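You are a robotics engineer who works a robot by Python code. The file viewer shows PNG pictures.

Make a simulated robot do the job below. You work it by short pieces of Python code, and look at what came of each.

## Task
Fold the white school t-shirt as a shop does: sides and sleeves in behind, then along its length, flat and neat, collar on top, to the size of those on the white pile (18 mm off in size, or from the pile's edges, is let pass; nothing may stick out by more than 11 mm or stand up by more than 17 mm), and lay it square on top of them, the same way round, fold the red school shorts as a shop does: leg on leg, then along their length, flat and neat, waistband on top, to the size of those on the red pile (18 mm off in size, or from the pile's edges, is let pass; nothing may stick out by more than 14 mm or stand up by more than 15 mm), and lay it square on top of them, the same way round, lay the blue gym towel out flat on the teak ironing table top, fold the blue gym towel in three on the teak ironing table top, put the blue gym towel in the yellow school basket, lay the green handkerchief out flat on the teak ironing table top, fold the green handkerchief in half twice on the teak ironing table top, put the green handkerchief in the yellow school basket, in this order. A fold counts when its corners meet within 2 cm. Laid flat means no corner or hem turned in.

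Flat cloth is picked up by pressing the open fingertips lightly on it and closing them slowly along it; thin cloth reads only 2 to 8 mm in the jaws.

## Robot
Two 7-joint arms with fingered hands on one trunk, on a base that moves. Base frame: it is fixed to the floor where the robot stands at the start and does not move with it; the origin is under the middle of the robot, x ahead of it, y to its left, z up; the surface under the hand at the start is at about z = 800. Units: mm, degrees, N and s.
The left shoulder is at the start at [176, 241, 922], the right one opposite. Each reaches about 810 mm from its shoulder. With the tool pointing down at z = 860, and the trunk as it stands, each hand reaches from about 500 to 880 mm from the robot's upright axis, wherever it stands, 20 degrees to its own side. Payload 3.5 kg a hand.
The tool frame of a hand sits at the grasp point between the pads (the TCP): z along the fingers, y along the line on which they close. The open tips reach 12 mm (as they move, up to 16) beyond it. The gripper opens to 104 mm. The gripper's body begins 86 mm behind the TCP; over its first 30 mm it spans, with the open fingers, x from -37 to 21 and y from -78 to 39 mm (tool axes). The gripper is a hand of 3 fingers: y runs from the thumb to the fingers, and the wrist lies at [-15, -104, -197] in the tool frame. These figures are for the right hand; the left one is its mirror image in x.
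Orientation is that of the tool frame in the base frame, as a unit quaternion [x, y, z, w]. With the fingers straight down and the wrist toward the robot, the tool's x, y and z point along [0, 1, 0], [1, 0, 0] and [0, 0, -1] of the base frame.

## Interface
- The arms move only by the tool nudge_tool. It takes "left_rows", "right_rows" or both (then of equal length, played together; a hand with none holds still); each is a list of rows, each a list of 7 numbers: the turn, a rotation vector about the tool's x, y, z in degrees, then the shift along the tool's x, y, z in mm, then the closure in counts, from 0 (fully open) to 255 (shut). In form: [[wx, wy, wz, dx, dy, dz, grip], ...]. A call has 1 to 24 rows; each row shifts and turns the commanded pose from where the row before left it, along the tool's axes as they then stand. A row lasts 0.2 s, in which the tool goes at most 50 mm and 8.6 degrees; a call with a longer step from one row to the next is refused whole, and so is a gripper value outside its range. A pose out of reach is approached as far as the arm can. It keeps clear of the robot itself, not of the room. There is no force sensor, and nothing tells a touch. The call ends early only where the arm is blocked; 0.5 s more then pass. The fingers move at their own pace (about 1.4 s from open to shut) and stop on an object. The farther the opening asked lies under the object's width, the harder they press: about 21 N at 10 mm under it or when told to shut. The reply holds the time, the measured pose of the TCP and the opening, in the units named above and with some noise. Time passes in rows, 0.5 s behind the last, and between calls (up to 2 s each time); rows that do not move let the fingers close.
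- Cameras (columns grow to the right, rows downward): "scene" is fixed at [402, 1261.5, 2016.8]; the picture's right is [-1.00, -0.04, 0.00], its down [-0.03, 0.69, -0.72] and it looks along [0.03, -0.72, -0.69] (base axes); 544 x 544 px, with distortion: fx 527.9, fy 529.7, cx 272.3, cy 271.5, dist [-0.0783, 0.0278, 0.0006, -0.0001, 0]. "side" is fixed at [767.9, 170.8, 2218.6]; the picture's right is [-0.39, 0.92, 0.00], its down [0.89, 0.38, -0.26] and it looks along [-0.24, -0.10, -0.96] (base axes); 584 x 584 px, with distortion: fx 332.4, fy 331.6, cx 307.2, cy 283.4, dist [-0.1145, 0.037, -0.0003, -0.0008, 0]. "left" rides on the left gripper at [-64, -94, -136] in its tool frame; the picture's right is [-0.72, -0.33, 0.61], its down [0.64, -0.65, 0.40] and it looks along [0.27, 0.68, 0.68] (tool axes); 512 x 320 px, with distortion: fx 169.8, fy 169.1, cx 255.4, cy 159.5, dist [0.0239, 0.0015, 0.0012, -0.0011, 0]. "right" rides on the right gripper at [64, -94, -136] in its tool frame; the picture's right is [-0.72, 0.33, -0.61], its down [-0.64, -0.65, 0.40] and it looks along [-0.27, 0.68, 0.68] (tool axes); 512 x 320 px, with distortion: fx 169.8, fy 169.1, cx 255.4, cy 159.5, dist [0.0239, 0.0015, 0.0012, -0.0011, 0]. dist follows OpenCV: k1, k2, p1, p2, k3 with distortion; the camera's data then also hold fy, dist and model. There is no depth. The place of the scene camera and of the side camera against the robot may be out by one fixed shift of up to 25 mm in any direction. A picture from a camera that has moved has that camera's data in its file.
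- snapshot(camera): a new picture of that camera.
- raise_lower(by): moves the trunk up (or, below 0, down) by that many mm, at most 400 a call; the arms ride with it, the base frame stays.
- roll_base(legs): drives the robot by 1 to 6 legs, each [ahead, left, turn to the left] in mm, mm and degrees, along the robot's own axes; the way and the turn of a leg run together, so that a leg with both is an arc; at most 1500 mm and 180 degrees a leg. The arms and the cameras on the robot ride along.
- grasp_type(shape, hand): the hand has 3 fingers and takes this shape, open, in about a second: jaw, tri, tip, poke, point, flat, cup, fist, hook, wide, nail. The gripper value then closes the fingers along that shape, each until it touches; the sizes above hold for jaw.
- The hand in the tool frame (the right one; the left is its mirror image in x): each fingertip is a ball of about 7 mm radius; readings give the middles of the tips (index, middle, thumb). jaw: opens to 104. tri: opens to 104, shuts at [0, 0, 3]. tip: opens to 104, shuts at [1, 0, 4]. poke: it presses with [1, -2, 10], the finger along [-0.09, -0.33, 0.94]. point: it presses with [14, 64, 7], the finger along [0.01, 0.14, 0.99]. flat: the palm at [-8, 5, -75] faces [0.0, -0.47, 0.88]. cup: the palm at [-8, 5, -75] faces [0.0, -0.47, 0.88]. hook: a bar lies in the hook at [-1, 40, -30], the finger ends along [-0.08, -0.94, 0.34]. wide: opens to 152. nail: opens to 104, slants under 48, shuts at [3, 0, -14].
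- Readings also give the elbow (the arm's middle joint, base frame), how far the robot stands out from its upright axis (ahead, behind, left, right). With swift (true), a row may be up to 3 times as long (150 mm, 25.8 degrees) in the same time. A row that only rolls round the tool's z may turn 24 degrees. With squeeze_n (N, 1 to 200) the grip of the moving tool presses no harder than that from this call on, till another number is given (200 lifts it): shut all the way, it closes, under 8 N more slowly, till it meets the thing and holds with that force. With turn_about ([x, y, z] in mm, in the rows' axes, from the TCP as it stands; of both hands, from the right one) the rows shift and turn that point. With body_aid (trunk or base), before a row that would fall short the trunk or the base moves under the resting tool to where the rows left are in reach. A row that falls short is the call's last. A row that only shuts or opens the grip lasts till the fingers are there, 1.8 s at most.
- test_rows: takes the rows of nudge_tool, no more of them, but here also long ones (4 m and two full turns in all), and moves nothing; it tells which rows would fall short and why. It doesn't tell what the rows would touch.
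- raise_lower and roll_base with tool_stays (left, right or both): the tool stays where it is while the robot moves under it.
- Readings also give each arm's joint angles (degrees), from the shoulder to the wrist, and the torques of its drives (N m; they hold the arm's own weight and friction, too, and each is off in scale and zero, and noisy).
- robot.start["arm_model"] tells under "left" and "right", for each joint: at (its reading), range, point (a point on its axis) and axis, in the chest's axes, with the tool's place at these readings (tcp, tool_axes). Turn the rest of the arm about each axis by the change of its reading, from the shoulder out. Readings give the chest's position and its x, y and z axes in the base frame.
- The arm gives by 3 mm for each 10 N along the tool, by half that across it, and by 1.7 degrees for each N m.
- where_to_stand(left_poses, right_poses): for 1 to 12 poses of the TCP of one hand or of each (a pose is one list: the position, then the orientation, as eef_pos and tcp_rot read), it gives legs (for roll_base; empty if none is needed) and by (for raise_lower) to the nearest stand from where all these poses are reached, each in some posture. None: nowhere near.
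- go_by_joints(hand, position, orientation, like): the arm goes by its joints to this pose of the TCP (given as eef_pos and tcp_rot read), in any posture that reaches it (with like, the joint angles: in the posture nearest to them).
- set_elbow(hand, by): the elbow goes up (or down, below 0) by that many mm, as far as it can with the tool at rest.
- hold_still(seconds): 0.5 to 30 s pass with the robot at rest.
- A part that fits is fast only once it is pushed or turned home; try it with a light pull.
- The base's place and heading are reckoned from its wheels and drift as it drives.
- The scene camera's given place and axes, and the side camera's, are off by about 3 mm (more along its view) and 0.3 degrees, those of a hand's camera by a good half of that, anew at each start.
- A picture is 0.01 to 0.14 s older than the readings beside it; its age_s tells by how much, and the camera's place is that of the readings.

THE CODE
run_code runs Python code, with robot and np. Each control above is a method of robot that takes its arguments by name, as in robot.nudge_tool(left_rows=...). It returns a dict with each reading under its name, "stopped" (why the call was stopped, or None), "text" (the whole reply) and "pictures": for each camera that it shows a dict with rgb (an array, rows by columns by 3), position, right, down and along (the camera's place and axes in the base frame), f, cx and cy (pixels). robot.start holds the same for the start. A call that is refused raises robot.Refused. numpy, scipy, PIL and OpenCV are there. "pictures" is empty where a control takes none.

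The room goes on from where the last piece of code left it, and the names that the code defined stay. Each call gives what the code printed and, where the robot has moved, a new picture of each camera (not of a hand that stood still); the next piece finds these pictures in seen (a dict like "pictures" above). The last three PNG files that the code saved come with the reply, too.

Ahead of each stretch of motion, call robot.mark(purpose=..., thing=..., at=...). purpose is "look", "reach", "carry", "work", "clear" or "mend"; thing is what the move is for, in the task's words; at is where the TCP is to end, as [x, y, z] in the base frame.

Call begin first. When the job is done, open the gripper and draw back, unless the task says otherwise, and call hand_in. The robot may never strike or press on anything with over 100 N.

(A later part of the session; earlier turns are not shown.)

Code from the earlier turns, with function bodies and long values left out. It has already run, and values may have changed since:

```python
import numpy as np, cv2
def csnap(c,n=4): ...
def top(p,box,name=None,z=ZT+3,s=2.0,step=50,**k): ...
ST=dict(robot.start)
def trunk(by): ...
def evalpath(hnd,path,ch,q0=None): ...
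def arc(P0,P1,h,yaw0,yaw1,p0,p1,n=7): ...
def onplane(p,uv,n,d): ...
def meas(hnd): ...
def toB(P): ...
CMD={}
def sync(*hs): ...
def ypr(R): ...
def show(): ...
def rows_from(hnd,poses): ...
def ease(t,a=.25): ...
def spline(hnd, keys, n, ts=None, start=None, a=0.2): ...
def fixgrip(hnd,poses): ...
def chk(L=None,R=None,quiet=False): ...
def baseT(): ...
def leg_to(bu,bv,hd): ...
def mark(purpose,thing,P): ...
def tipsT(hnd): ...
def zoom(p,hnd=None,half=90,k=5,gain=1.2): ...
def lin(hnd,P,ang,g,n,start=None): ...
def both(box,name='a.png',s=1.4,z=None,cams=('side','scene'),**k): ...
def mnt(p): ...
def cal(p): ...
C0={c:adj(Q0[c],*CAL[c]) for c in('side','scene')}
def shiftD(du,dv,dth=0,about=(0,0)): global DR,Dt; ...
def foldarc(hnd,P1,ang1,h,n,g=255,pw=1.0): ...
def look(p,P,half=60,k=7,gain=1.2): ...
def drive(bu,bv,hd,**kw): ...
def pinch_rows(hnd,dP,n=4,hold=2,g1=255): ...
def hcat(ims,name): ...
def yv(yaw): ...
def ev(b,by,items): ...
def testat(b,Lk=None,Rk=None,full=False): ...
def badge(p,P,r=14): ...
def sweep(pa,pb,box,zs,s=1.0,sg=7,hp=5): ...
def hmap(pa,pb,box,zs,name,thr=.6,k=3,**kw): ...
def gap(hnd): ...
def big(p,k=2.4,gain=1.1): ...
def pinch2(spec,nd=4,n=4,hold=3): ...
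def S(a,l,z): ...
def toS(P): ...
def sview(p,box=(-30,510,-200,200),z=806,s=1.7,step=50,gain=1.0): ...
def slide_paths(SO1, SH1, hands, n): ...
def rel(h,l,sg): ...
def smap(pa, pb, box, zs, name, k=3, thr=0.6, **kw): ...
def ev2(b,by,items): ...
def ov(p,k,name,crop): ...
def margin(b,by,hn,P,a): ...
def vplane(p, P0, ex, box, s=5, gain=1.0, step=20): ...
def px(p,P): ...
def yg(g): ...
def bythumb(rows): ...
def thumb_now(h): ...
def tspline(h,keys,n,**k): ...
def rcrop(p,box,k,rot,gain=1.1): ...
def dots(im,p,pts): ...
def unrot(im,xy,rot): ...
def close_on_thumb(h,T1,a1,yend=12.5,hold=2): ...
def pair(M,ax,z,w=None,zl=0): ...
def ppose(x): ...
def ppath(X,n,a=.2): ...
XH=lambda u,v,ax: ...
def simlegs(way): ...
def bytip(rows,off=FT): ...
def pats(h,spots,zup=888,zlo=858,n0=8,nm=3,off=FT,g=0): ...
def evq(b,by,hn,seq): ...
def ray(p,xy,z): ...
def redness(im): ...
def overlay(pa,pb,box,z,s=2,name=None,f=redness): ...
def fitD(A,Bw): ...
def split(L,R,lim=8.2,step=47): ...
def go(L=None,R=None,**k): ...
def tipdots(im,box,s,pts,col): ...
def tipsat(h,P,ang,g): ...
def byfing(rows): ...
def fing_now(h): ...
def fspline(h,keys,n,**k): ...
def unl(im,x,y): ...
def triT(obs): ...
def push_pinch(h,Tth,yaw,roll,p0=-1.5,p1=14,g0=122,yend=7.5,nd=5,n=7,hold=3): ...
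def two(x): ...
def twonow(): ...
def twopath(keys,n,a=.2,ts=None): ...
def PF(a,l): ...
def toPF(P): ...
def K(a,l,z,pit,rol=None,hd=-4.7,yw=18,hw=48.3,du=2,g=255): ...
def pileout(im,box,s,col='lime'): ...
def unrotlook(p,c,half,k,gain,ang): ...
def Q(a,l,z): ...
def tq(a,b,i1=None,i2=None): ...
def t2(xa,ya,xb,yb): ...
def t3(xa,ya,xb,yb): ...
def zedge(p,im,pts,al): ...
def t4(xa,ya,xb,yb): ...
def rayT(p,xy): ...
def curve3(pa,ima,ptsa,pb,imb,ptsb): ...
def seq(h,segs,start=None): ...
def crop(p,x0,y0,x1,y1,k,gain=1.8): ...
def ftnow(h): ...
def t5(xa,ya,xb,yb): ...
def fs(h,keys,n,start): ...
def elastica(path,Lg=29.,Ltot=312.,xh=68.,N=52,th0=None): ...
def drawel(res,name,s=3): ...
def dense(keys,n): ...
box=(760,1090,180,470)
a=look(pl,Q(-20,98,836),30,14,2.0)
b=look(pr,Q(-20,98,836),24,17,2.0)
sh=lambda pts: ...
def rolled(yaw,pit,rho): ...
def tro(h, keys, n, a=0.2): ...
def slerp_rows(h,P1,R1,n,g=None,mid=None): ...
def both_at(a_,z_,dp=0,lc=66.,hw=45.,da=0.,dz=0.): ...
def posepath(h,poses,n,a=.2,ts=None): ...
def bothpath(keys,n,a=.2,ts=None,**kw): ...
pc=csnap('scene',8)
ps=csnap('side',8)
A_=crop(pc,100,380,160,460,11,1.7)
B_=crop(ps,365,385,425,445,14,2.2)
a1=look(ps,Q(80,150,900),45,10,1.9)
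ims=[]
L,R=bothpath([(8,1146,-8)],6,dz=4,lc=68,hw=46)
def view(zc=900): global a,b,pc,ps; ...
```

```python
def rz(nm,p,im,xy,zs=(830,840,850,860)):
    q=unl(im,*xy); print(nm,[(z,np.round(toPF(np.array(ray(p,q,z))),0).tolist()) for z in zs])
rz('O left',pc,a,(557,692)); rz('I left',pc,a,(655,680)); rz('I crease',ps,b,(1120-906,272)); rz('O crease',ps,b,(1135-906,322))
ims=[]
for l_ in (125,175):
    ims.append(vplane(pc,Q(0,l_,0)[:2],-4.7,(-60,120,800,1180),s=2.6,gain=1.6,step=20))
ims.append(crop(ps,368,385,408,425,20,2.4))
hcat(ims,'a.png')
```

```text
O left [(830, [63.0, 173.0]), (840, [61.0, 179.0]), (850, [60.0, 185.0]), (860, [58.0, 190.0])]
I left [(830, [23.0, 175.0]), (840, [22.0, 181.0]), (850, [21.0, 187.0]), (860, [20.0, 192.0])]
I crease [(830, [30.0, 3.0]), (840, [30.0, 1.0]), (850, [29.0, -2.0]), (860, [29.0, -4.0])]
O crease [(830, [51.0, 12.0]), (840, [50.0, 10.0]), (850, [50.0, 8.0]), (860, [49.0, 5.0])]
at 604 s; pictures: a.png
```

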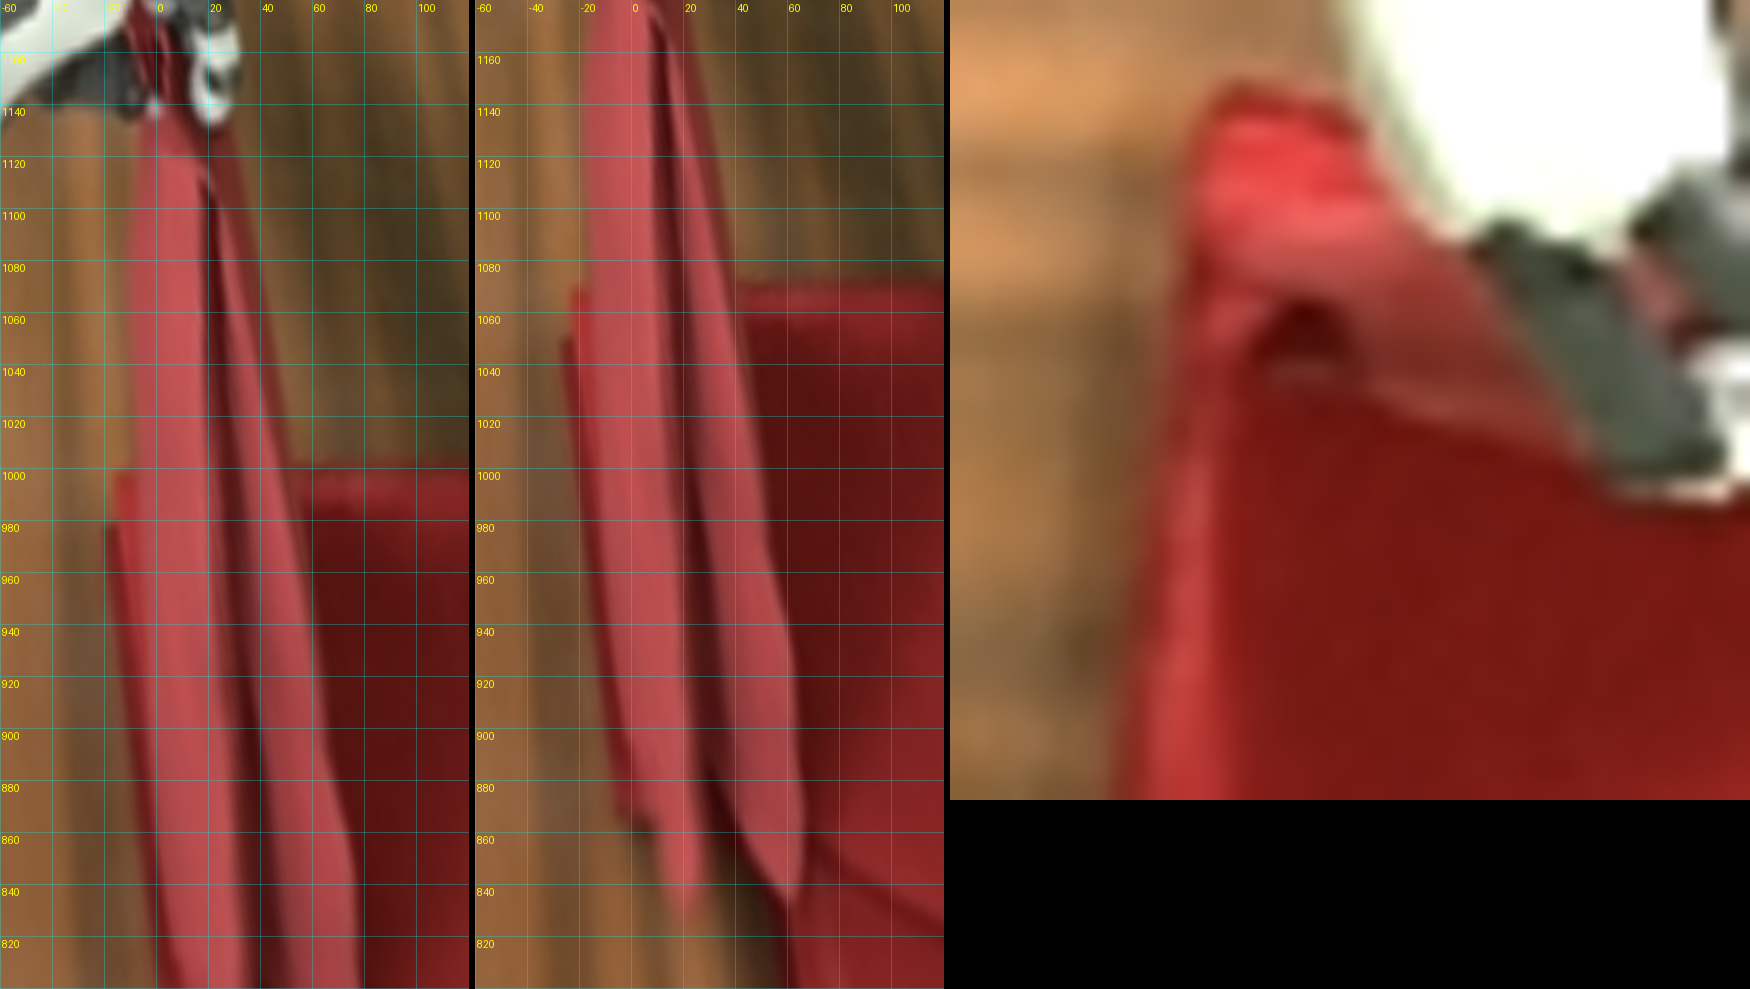

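```python
L,R=bothpath([(14,1133,-8),(60,1124,-6),(105,1106,-3)],10,dz=4,lc=76,hw=46,ts=np.array([0,.25,.62,1]))
print(chk(L,R,quiet=True))
mark('work','red school shorts',Q(105,76,1106))
go(L,R); view()
print(ST['left_elbow'],ST['right_elbow'])
```

```text
True
[358.6, 788.0, 1109.7] [501.0, 126.0, 1074.5]
at 608 s; pictures: scene, right, left, side, a.png
```

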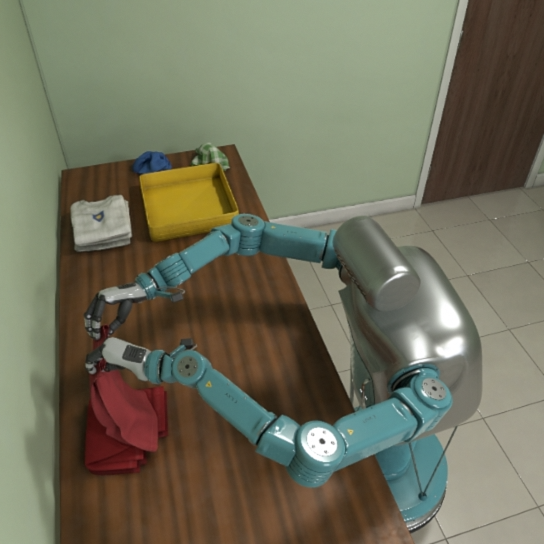

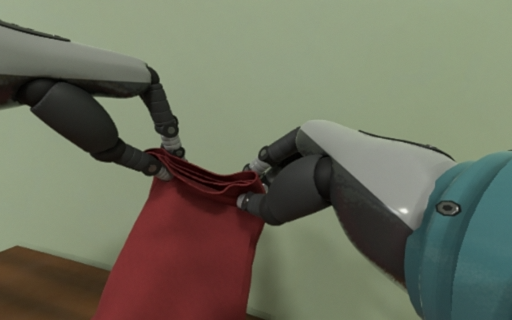

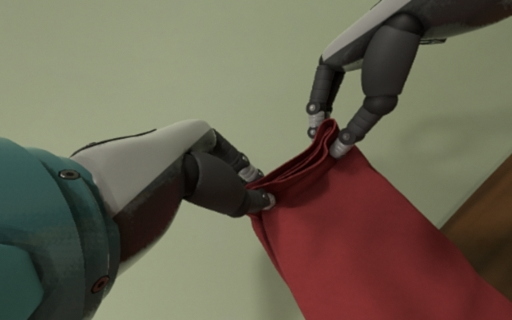

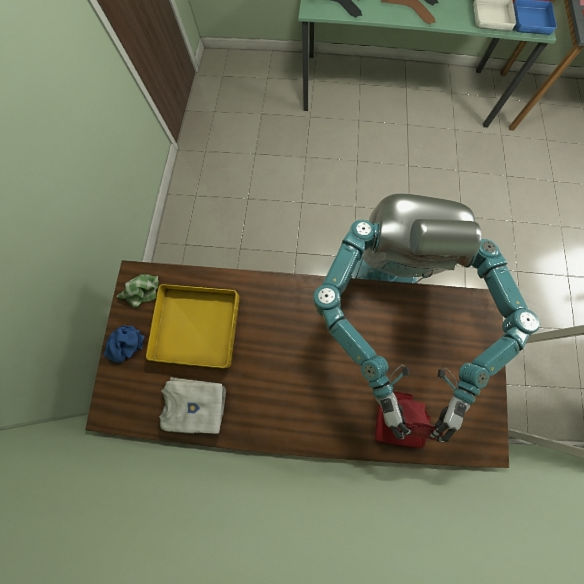

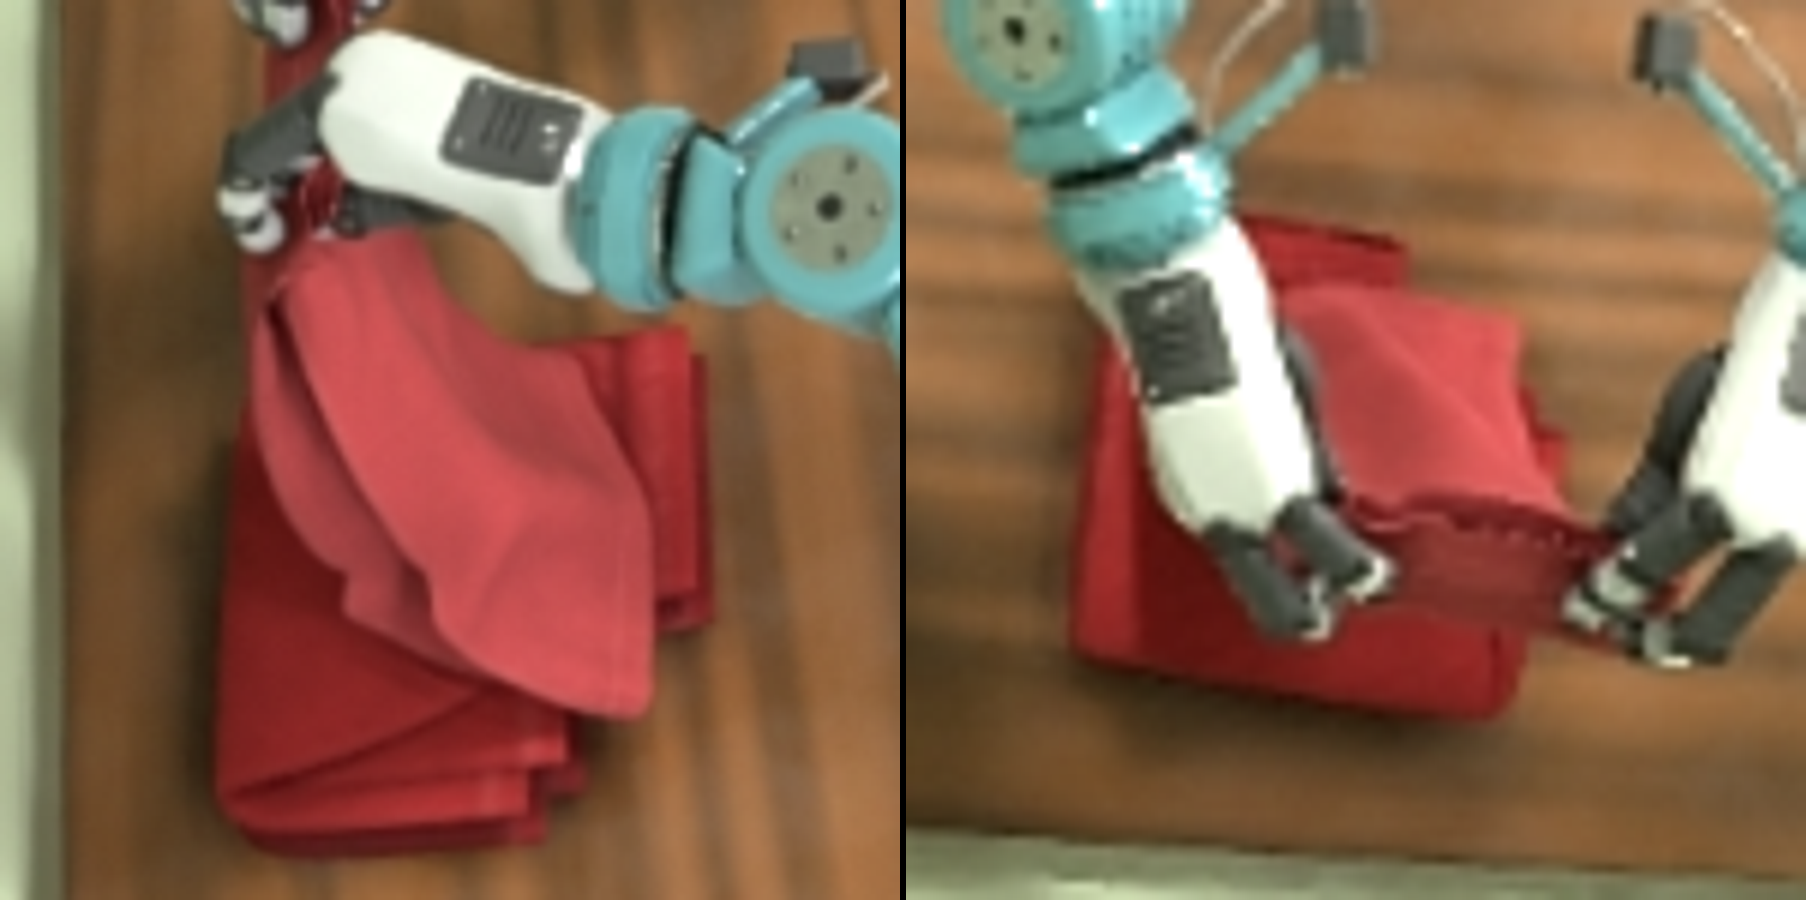

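```python
print(t3(645,716,1521-906,320))
rz('I crease',pc,a,(572,352)); rz('I left',pc,a,(645,716)); rz('I mid',pc,a,(650,500))
print(t3(432,600,1562-906,505))
def tops(z=832):
    A1=top(pc,box,None,z=z,s=3,gain=1.6); B1=top(ps,box,None,z=z,s=3,gain=1.8)
    pileout(A1,box,3); pileout(B1,box,3); hcat([A1,B1],'b.png')
tops()
```

```text
(array([ 27. , 187.8, 825.2]), array([1.7, 1.7]))
I crease [(830, [52.0, 10.0]), (840, [50.0, 17.0]), (850, [49.0, 25.0]), (860, [47.0, 32.0])]
I left [(830, [28.0, 191.0]), (840, [27.0, 196.0]), (850, [26.0, 202.0]), (860, [24.0, 207.0])]
I mid [(830, [21.0, 91.0]), (840, [20.0, 98.0]), (850, [19.0, 104.0]), (860, [18.0, 110.0])]
(array([ 94.4, 178.3, 922. ]), array([0.3, 0.3]))
at 608 s; pictures: b.png
```

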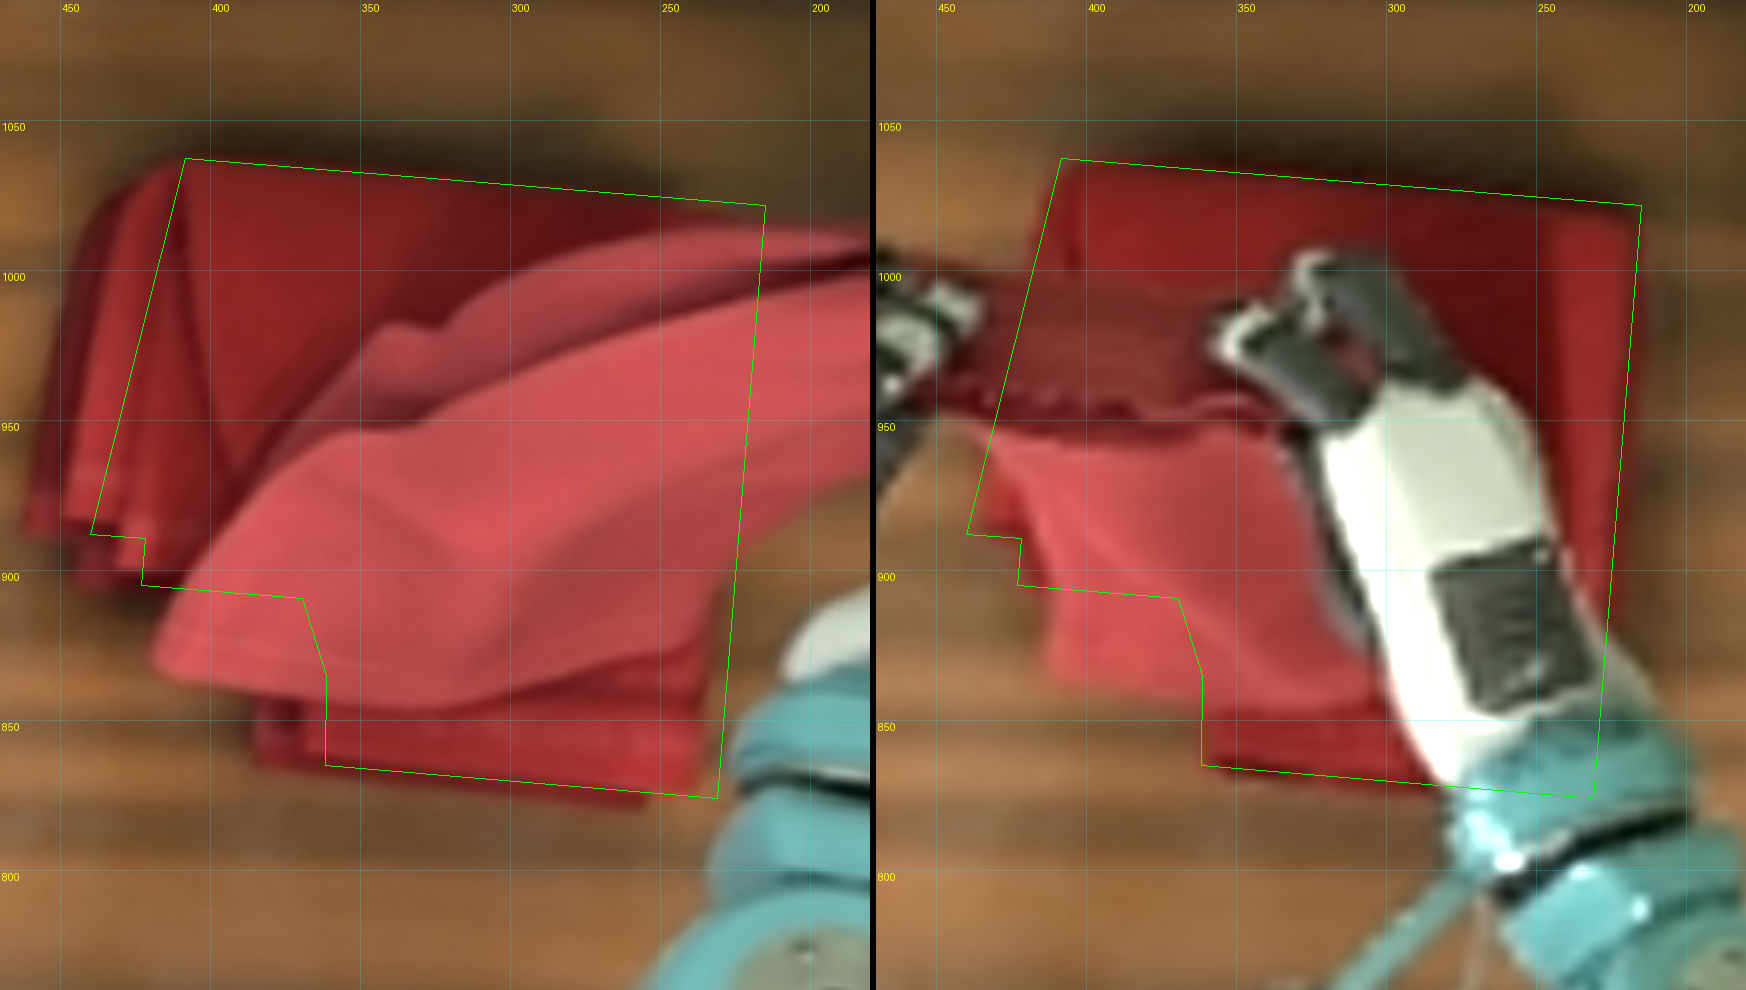

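```python
L,R=bothpath([(163,1098,0)],6,dz=5,da=3,lc=78,hw=46)
print(chk(L,R,quiet=True))
mark('work','red school shorts',Q(163,78,1098))
go(L,R); view(); tops()
print(ST['left_elbow'],ST['right_elbow'])
```

```text
True
[382.0, 738.2, 1100.2] [498.3, 188.5, 1088.9]
at 610 s; pictures: scene, right, left, side, a.png, b.png
```

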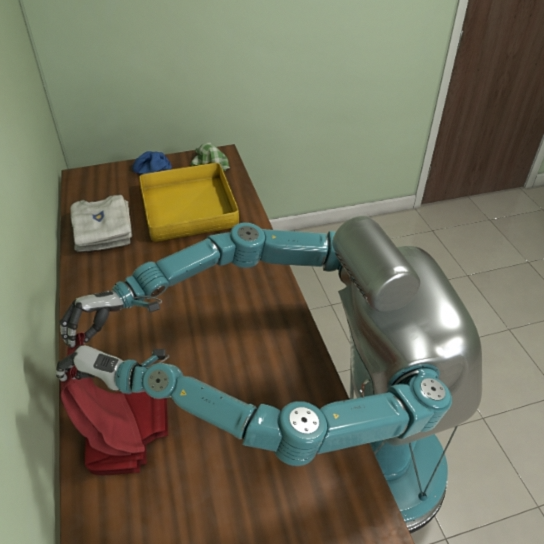

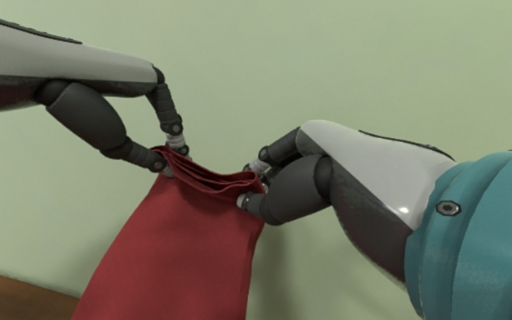

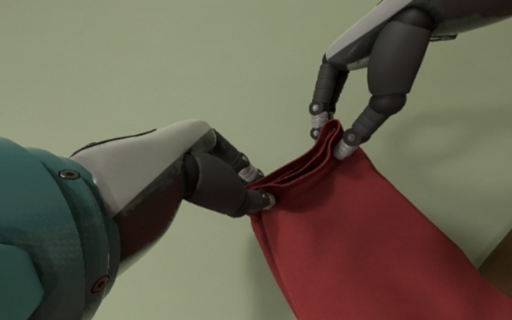

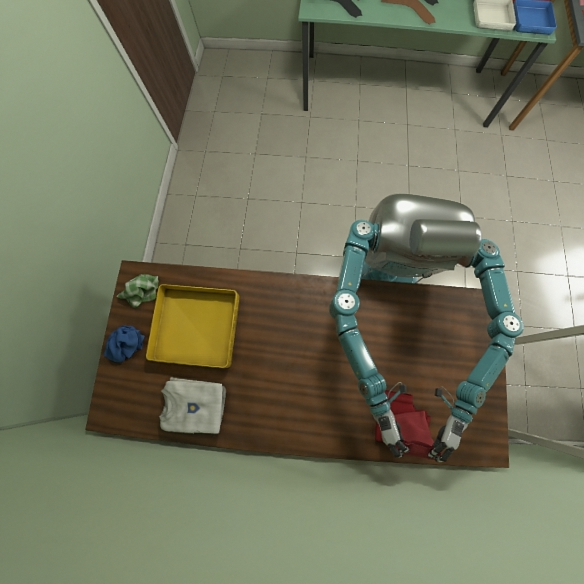

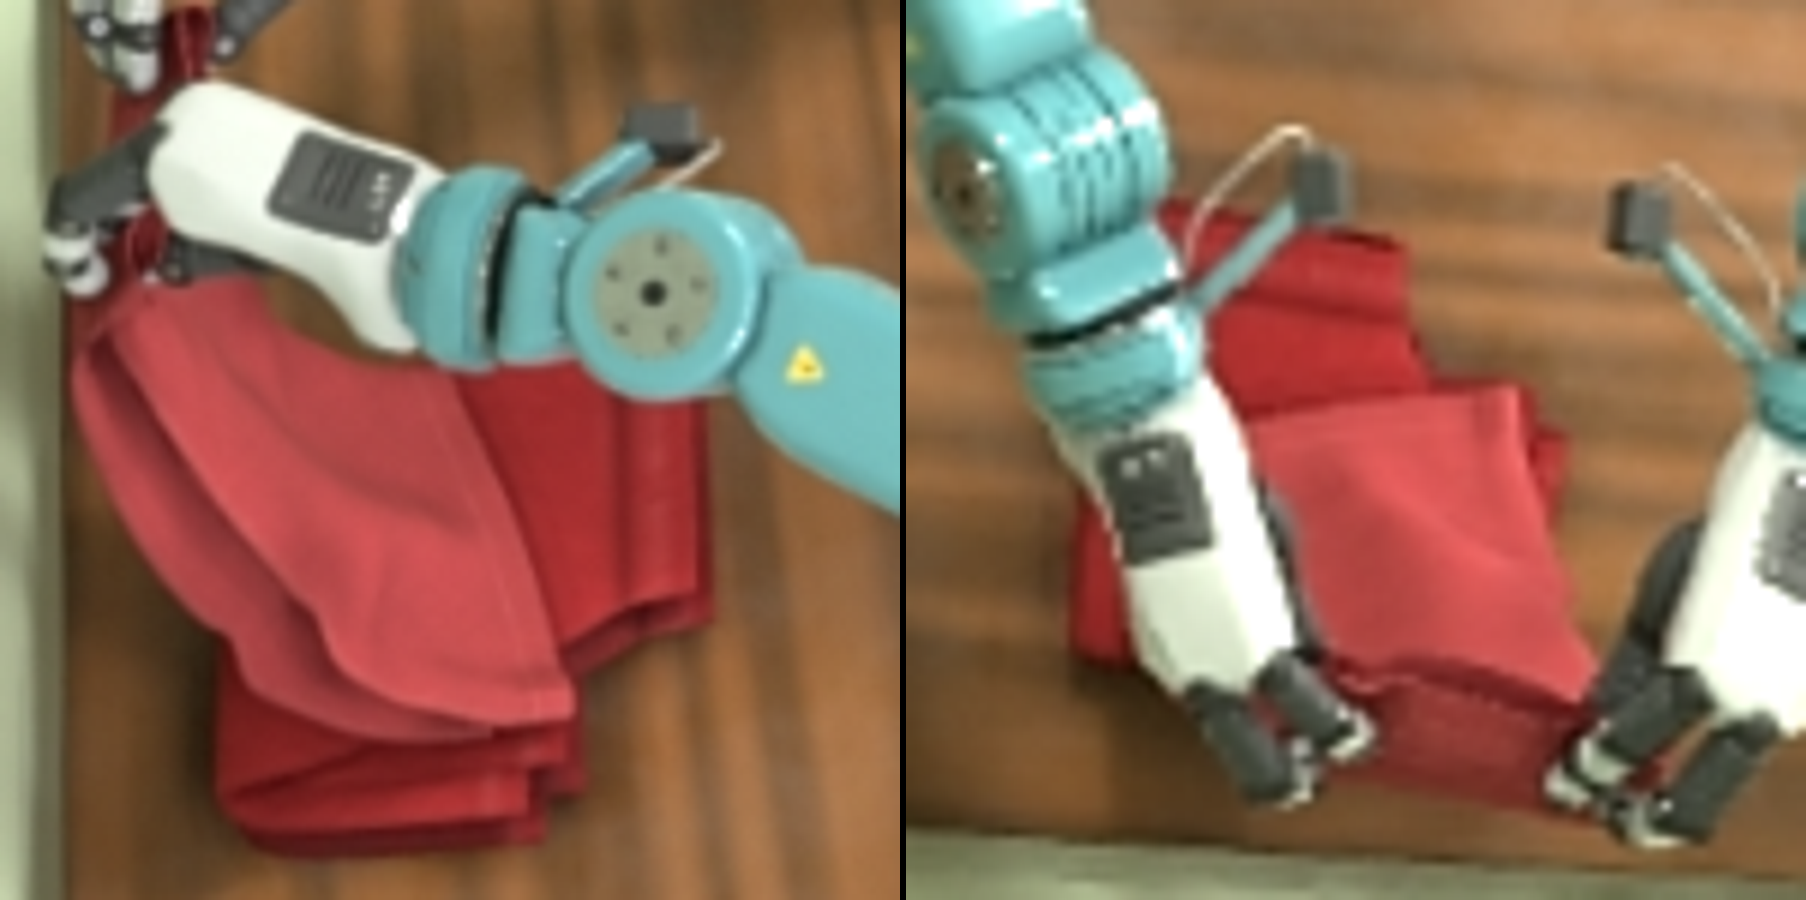

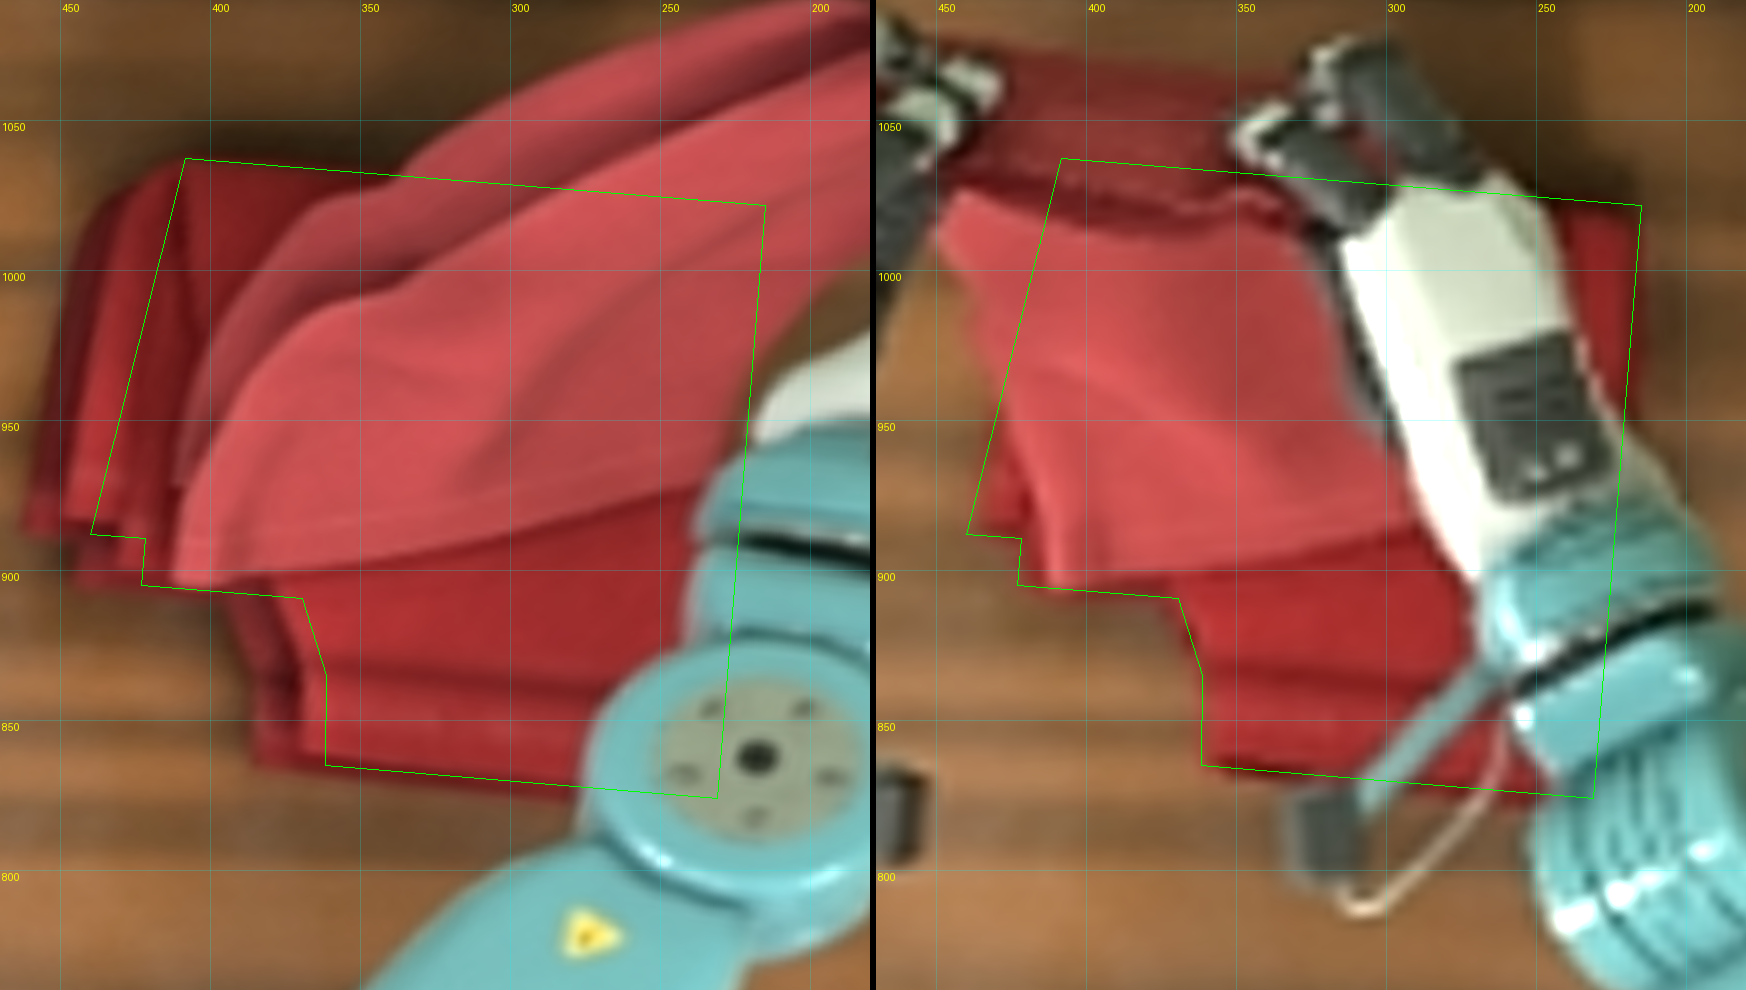

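```python
p0=robot.start['pictures']
print(p0.keys(), p0['side'].keys())
q=dict(C0['side']); q['rgb']=p0['side']['rgb']
q2=dict(C0['scene']); q2['rgb']=p0['scene']['rgb']
A0=top(q,(330,1120,-400,800),None,z=803,s=1.3,gain=1.3)
hcat([A0],'c.png')
ims=[vplane(pc,Q(0,l_,0)[:2],-4.7,(0,240,800,1140),s=2.8,gain=1.6,step=20) for l_ in (12,180)]
hcat(ims,'a.png')
```

```text
dict_keys(['scene', 'right', 'left', 'side']) dict_keys(['position', 'right', 'down', 'along', 'f', 'cx', 'cy', 'fy', 'dist', 'model', 'age_s', 'rgb'])
at 610 s; pictures: c.png, a.png
```

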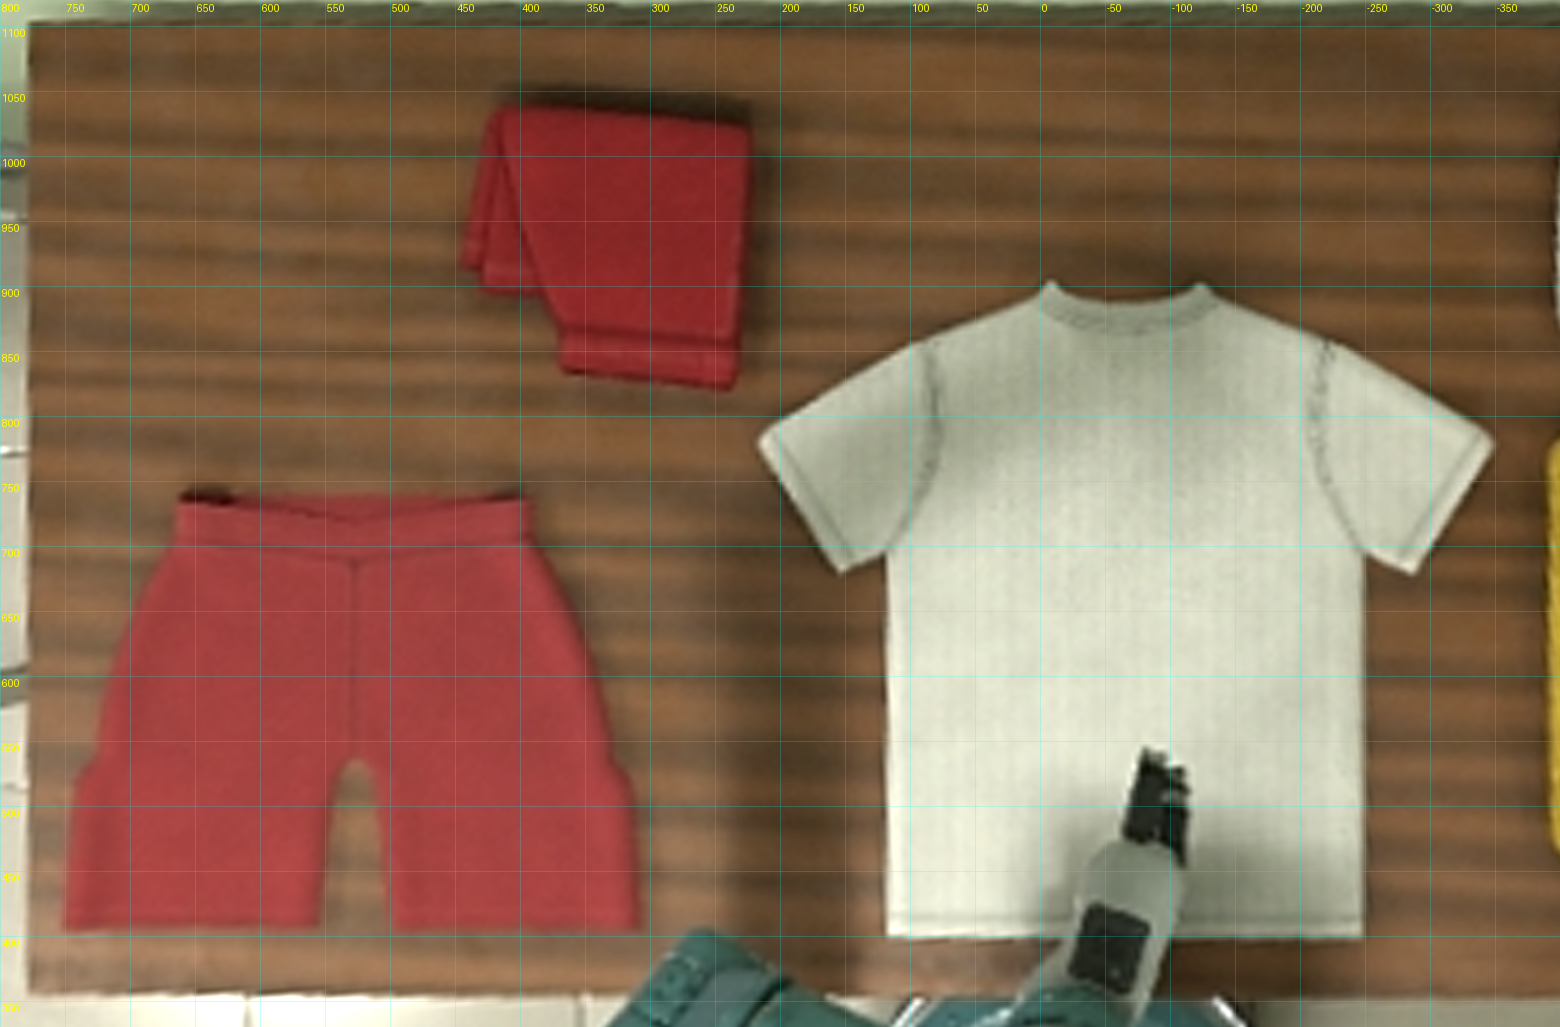

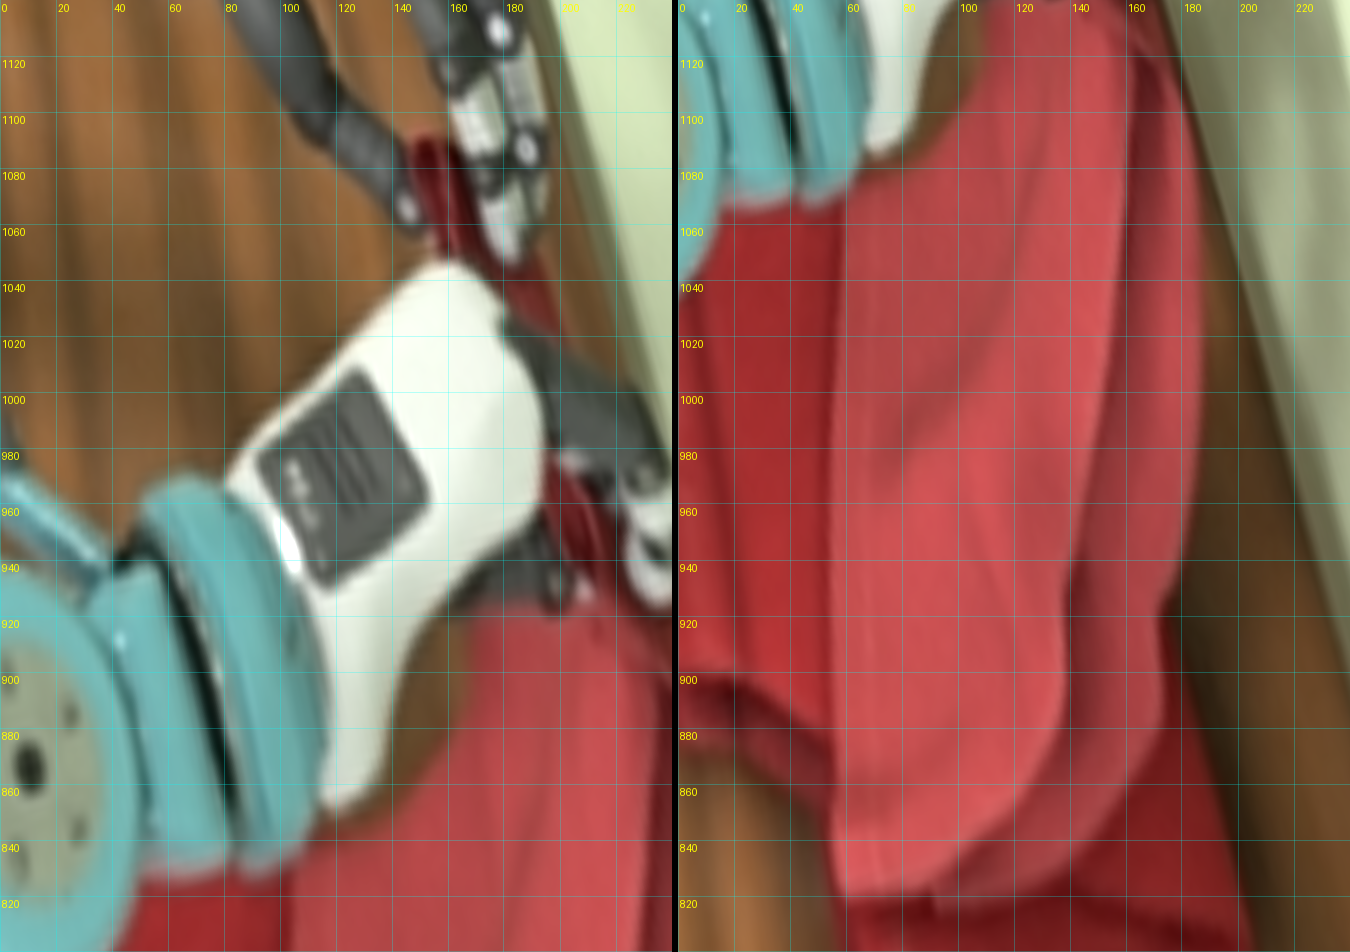

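```python
def bothpath2(keys,n,a=.2,ts=None):
    ps_=[both_at(*k) for k in keys]
    if ts is None:
        M=np.array([(CMD['left'][0]+CMD['right'][0])/2]+[(p[0][0]+p[1][0])/2 for p in ps_]); d=np.linalg.norm(np.diff(M,axis=0),axis=1)+1e-3; ts=np.r_[0,np.cumsum(d)]/d.sum()
    return posepath('left',[p[0] for p in ps_],n,a,ts),posepath('right',[p[1] for p in ps_],n,a,ts)
# key: a,z,dp,lc,hw,da,dz
L,R=bothpath2([(115,1135,-4,74,46,1,7),(80,1165,-8,70,45.5,0,9),(18,1156,-8,68,45.5,0,9)],14)
print(chk(L,R,quiet=True))
mark('mend','red school shorts',Q(18,68,1156))
go(L,R); robot.hold_still(seconds=1.0); view()
hcat([big(csnap('left',2),1.7,1.3),big(csnap('right',2),1.7,1.3)],'b.png')
```

```text
True
at 616 s; pictures: scene, right, left, side, a.png, b.png
```

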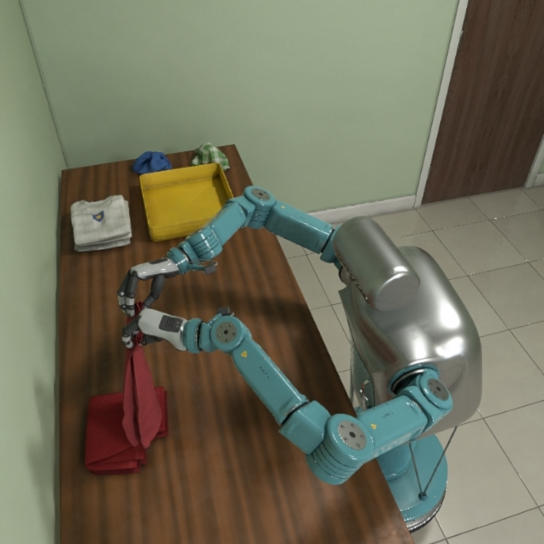

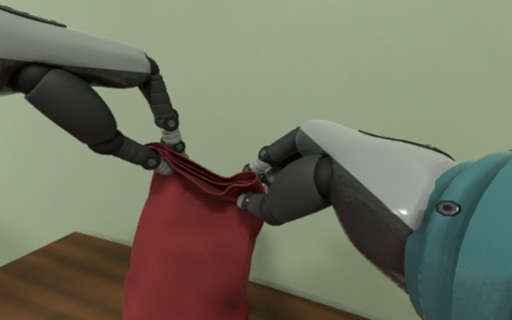

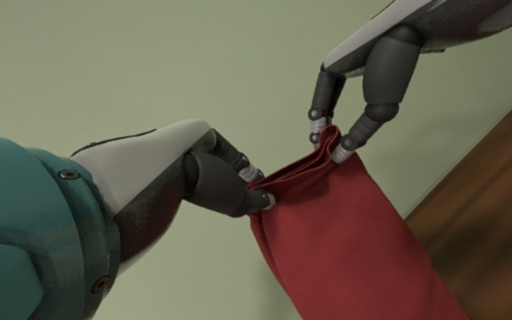

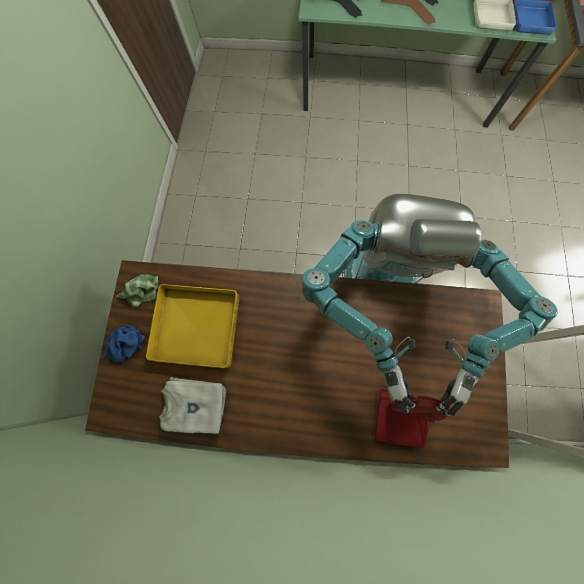

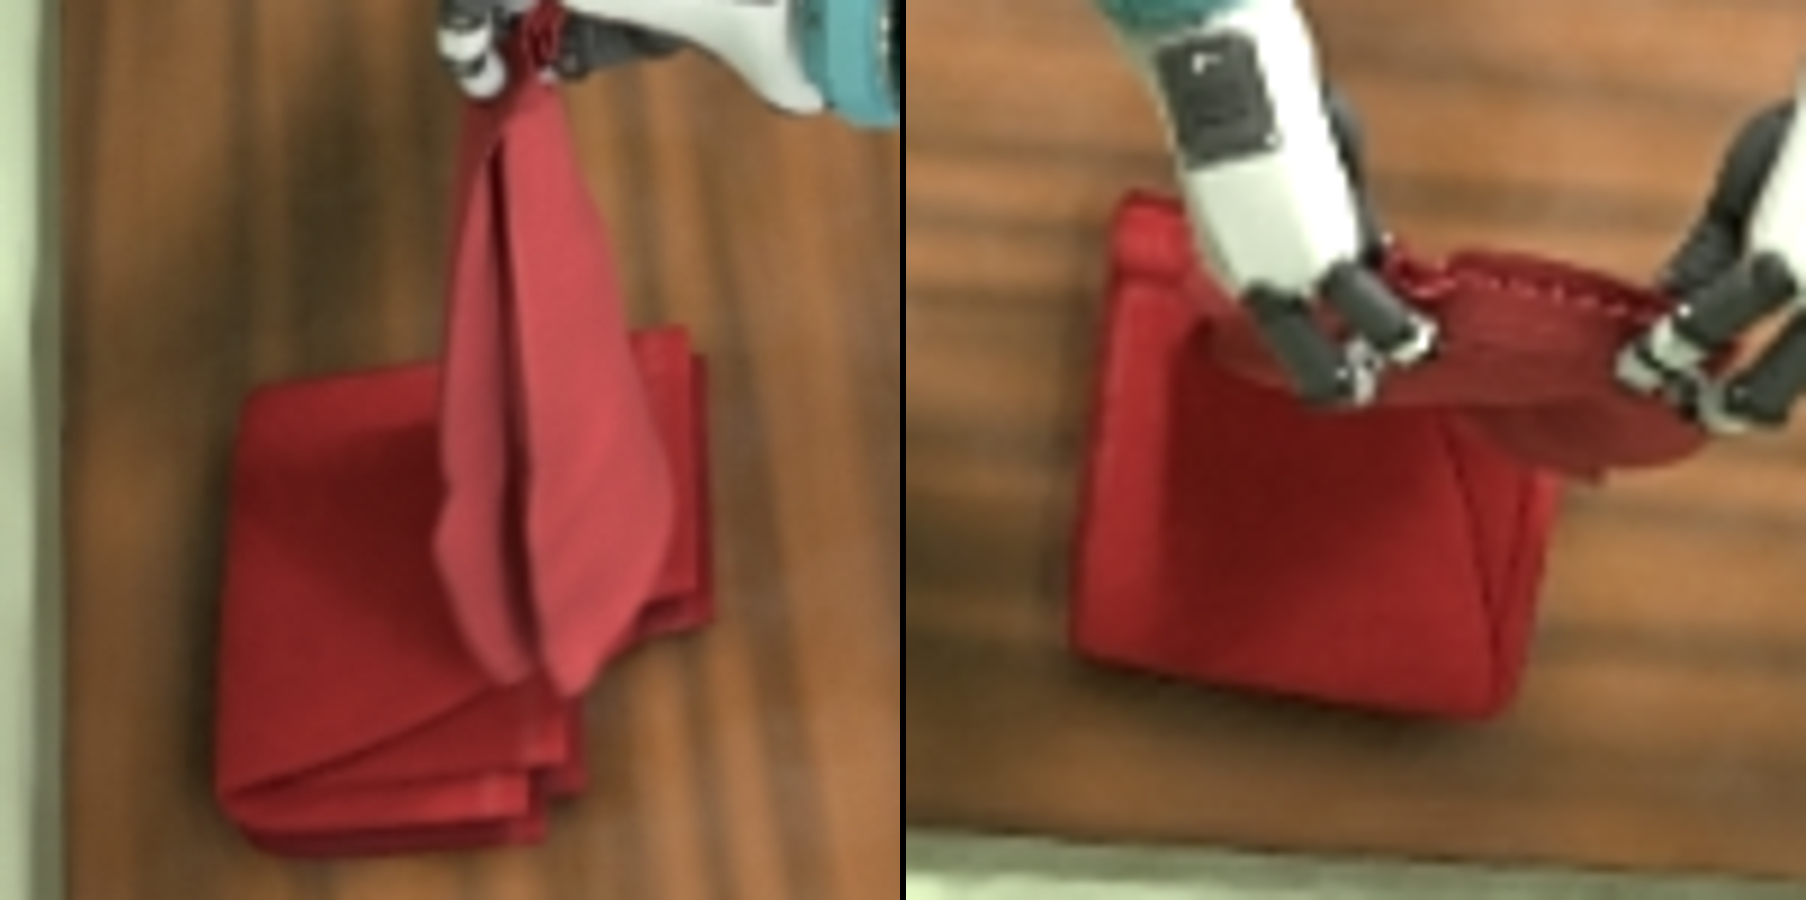

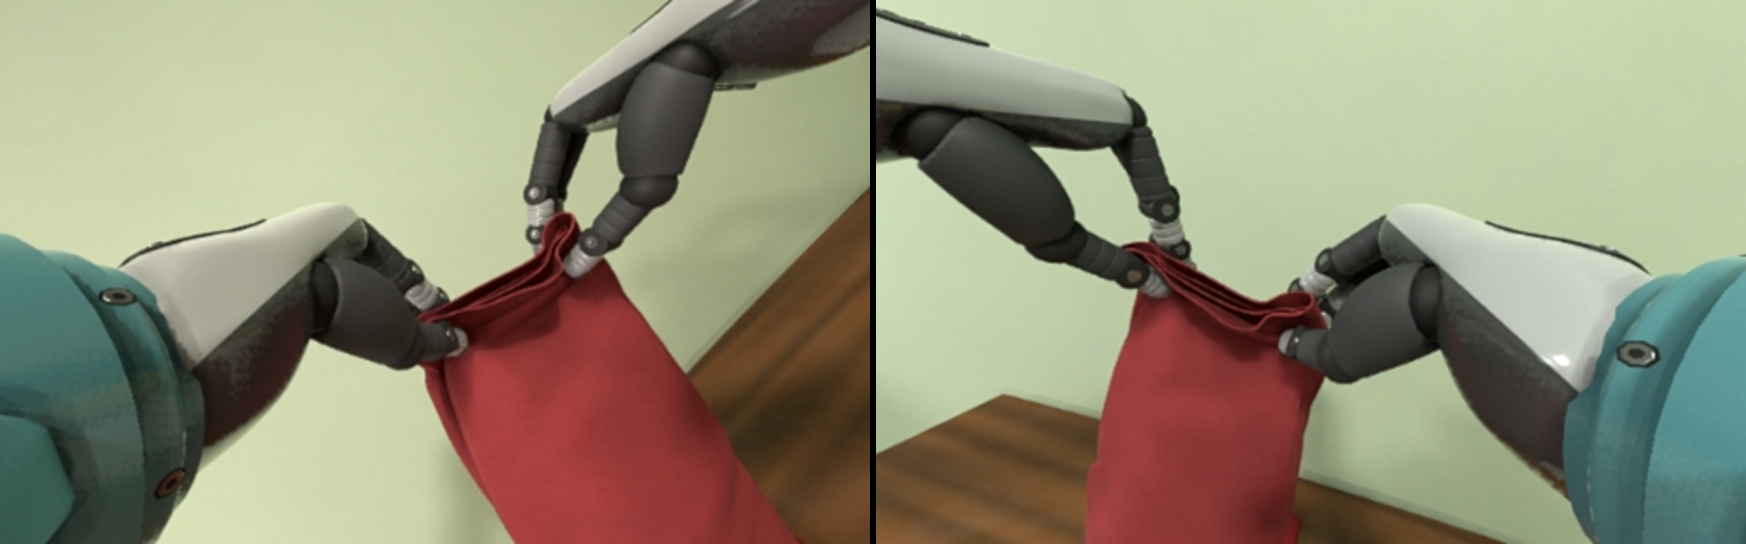

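```python
zs=(840,855,870,885)
rz('O left',pc,a,(508,685),zs); rz('I left',pc,a,(570,698),zs); rz('I crease',ps,b,(1185-906,290),zs); rz('O crease',ps,b,(1200-906,345),zs); rz('I mid',pc,a,(672,520),zs)
print('O kink',t3(435,545,1600-906,482)); print('O left',t3(508,685,1600-906,482))
hcat([crop(ps,375,385,445,430,20,2.4)],'a.png')
```

```text
O left [(840, [81.0, 172.0]), (855, [78.0, 181.0]), (870, [76.0, 190.0]), (885, [73.0, 198.0])]
I left [(840, [56.0, 183.0]), (855, [54.0, 191.0]), (870, [52.0, 200.0]), (885, [49.0, 208.0])]
I crease [(840, [33.0, 30.0]), (855, [33.0, 27.0]), (870, [32.0, 23.0]), (885, [31.0, 20.0])]
O crease [(840, [56.0, 40.0]), (855, [55.0, 36.0]), (870, [54.0, 32.0]), (885, [53.0, 29.0])]
I mid [(840, [11.0, 109.0]), (855, [10.0, 118.0]), (870, [8.0, 128.0]), (885, [6.0, 137.0])]
O kink (array([ 82.7, 179. , 961. ]), array([3., 3.]))
O left (array([ 78.3, 203.3, 893.6]), array([6.8, 6.8]))
at 616 s; pictures: a.png
```

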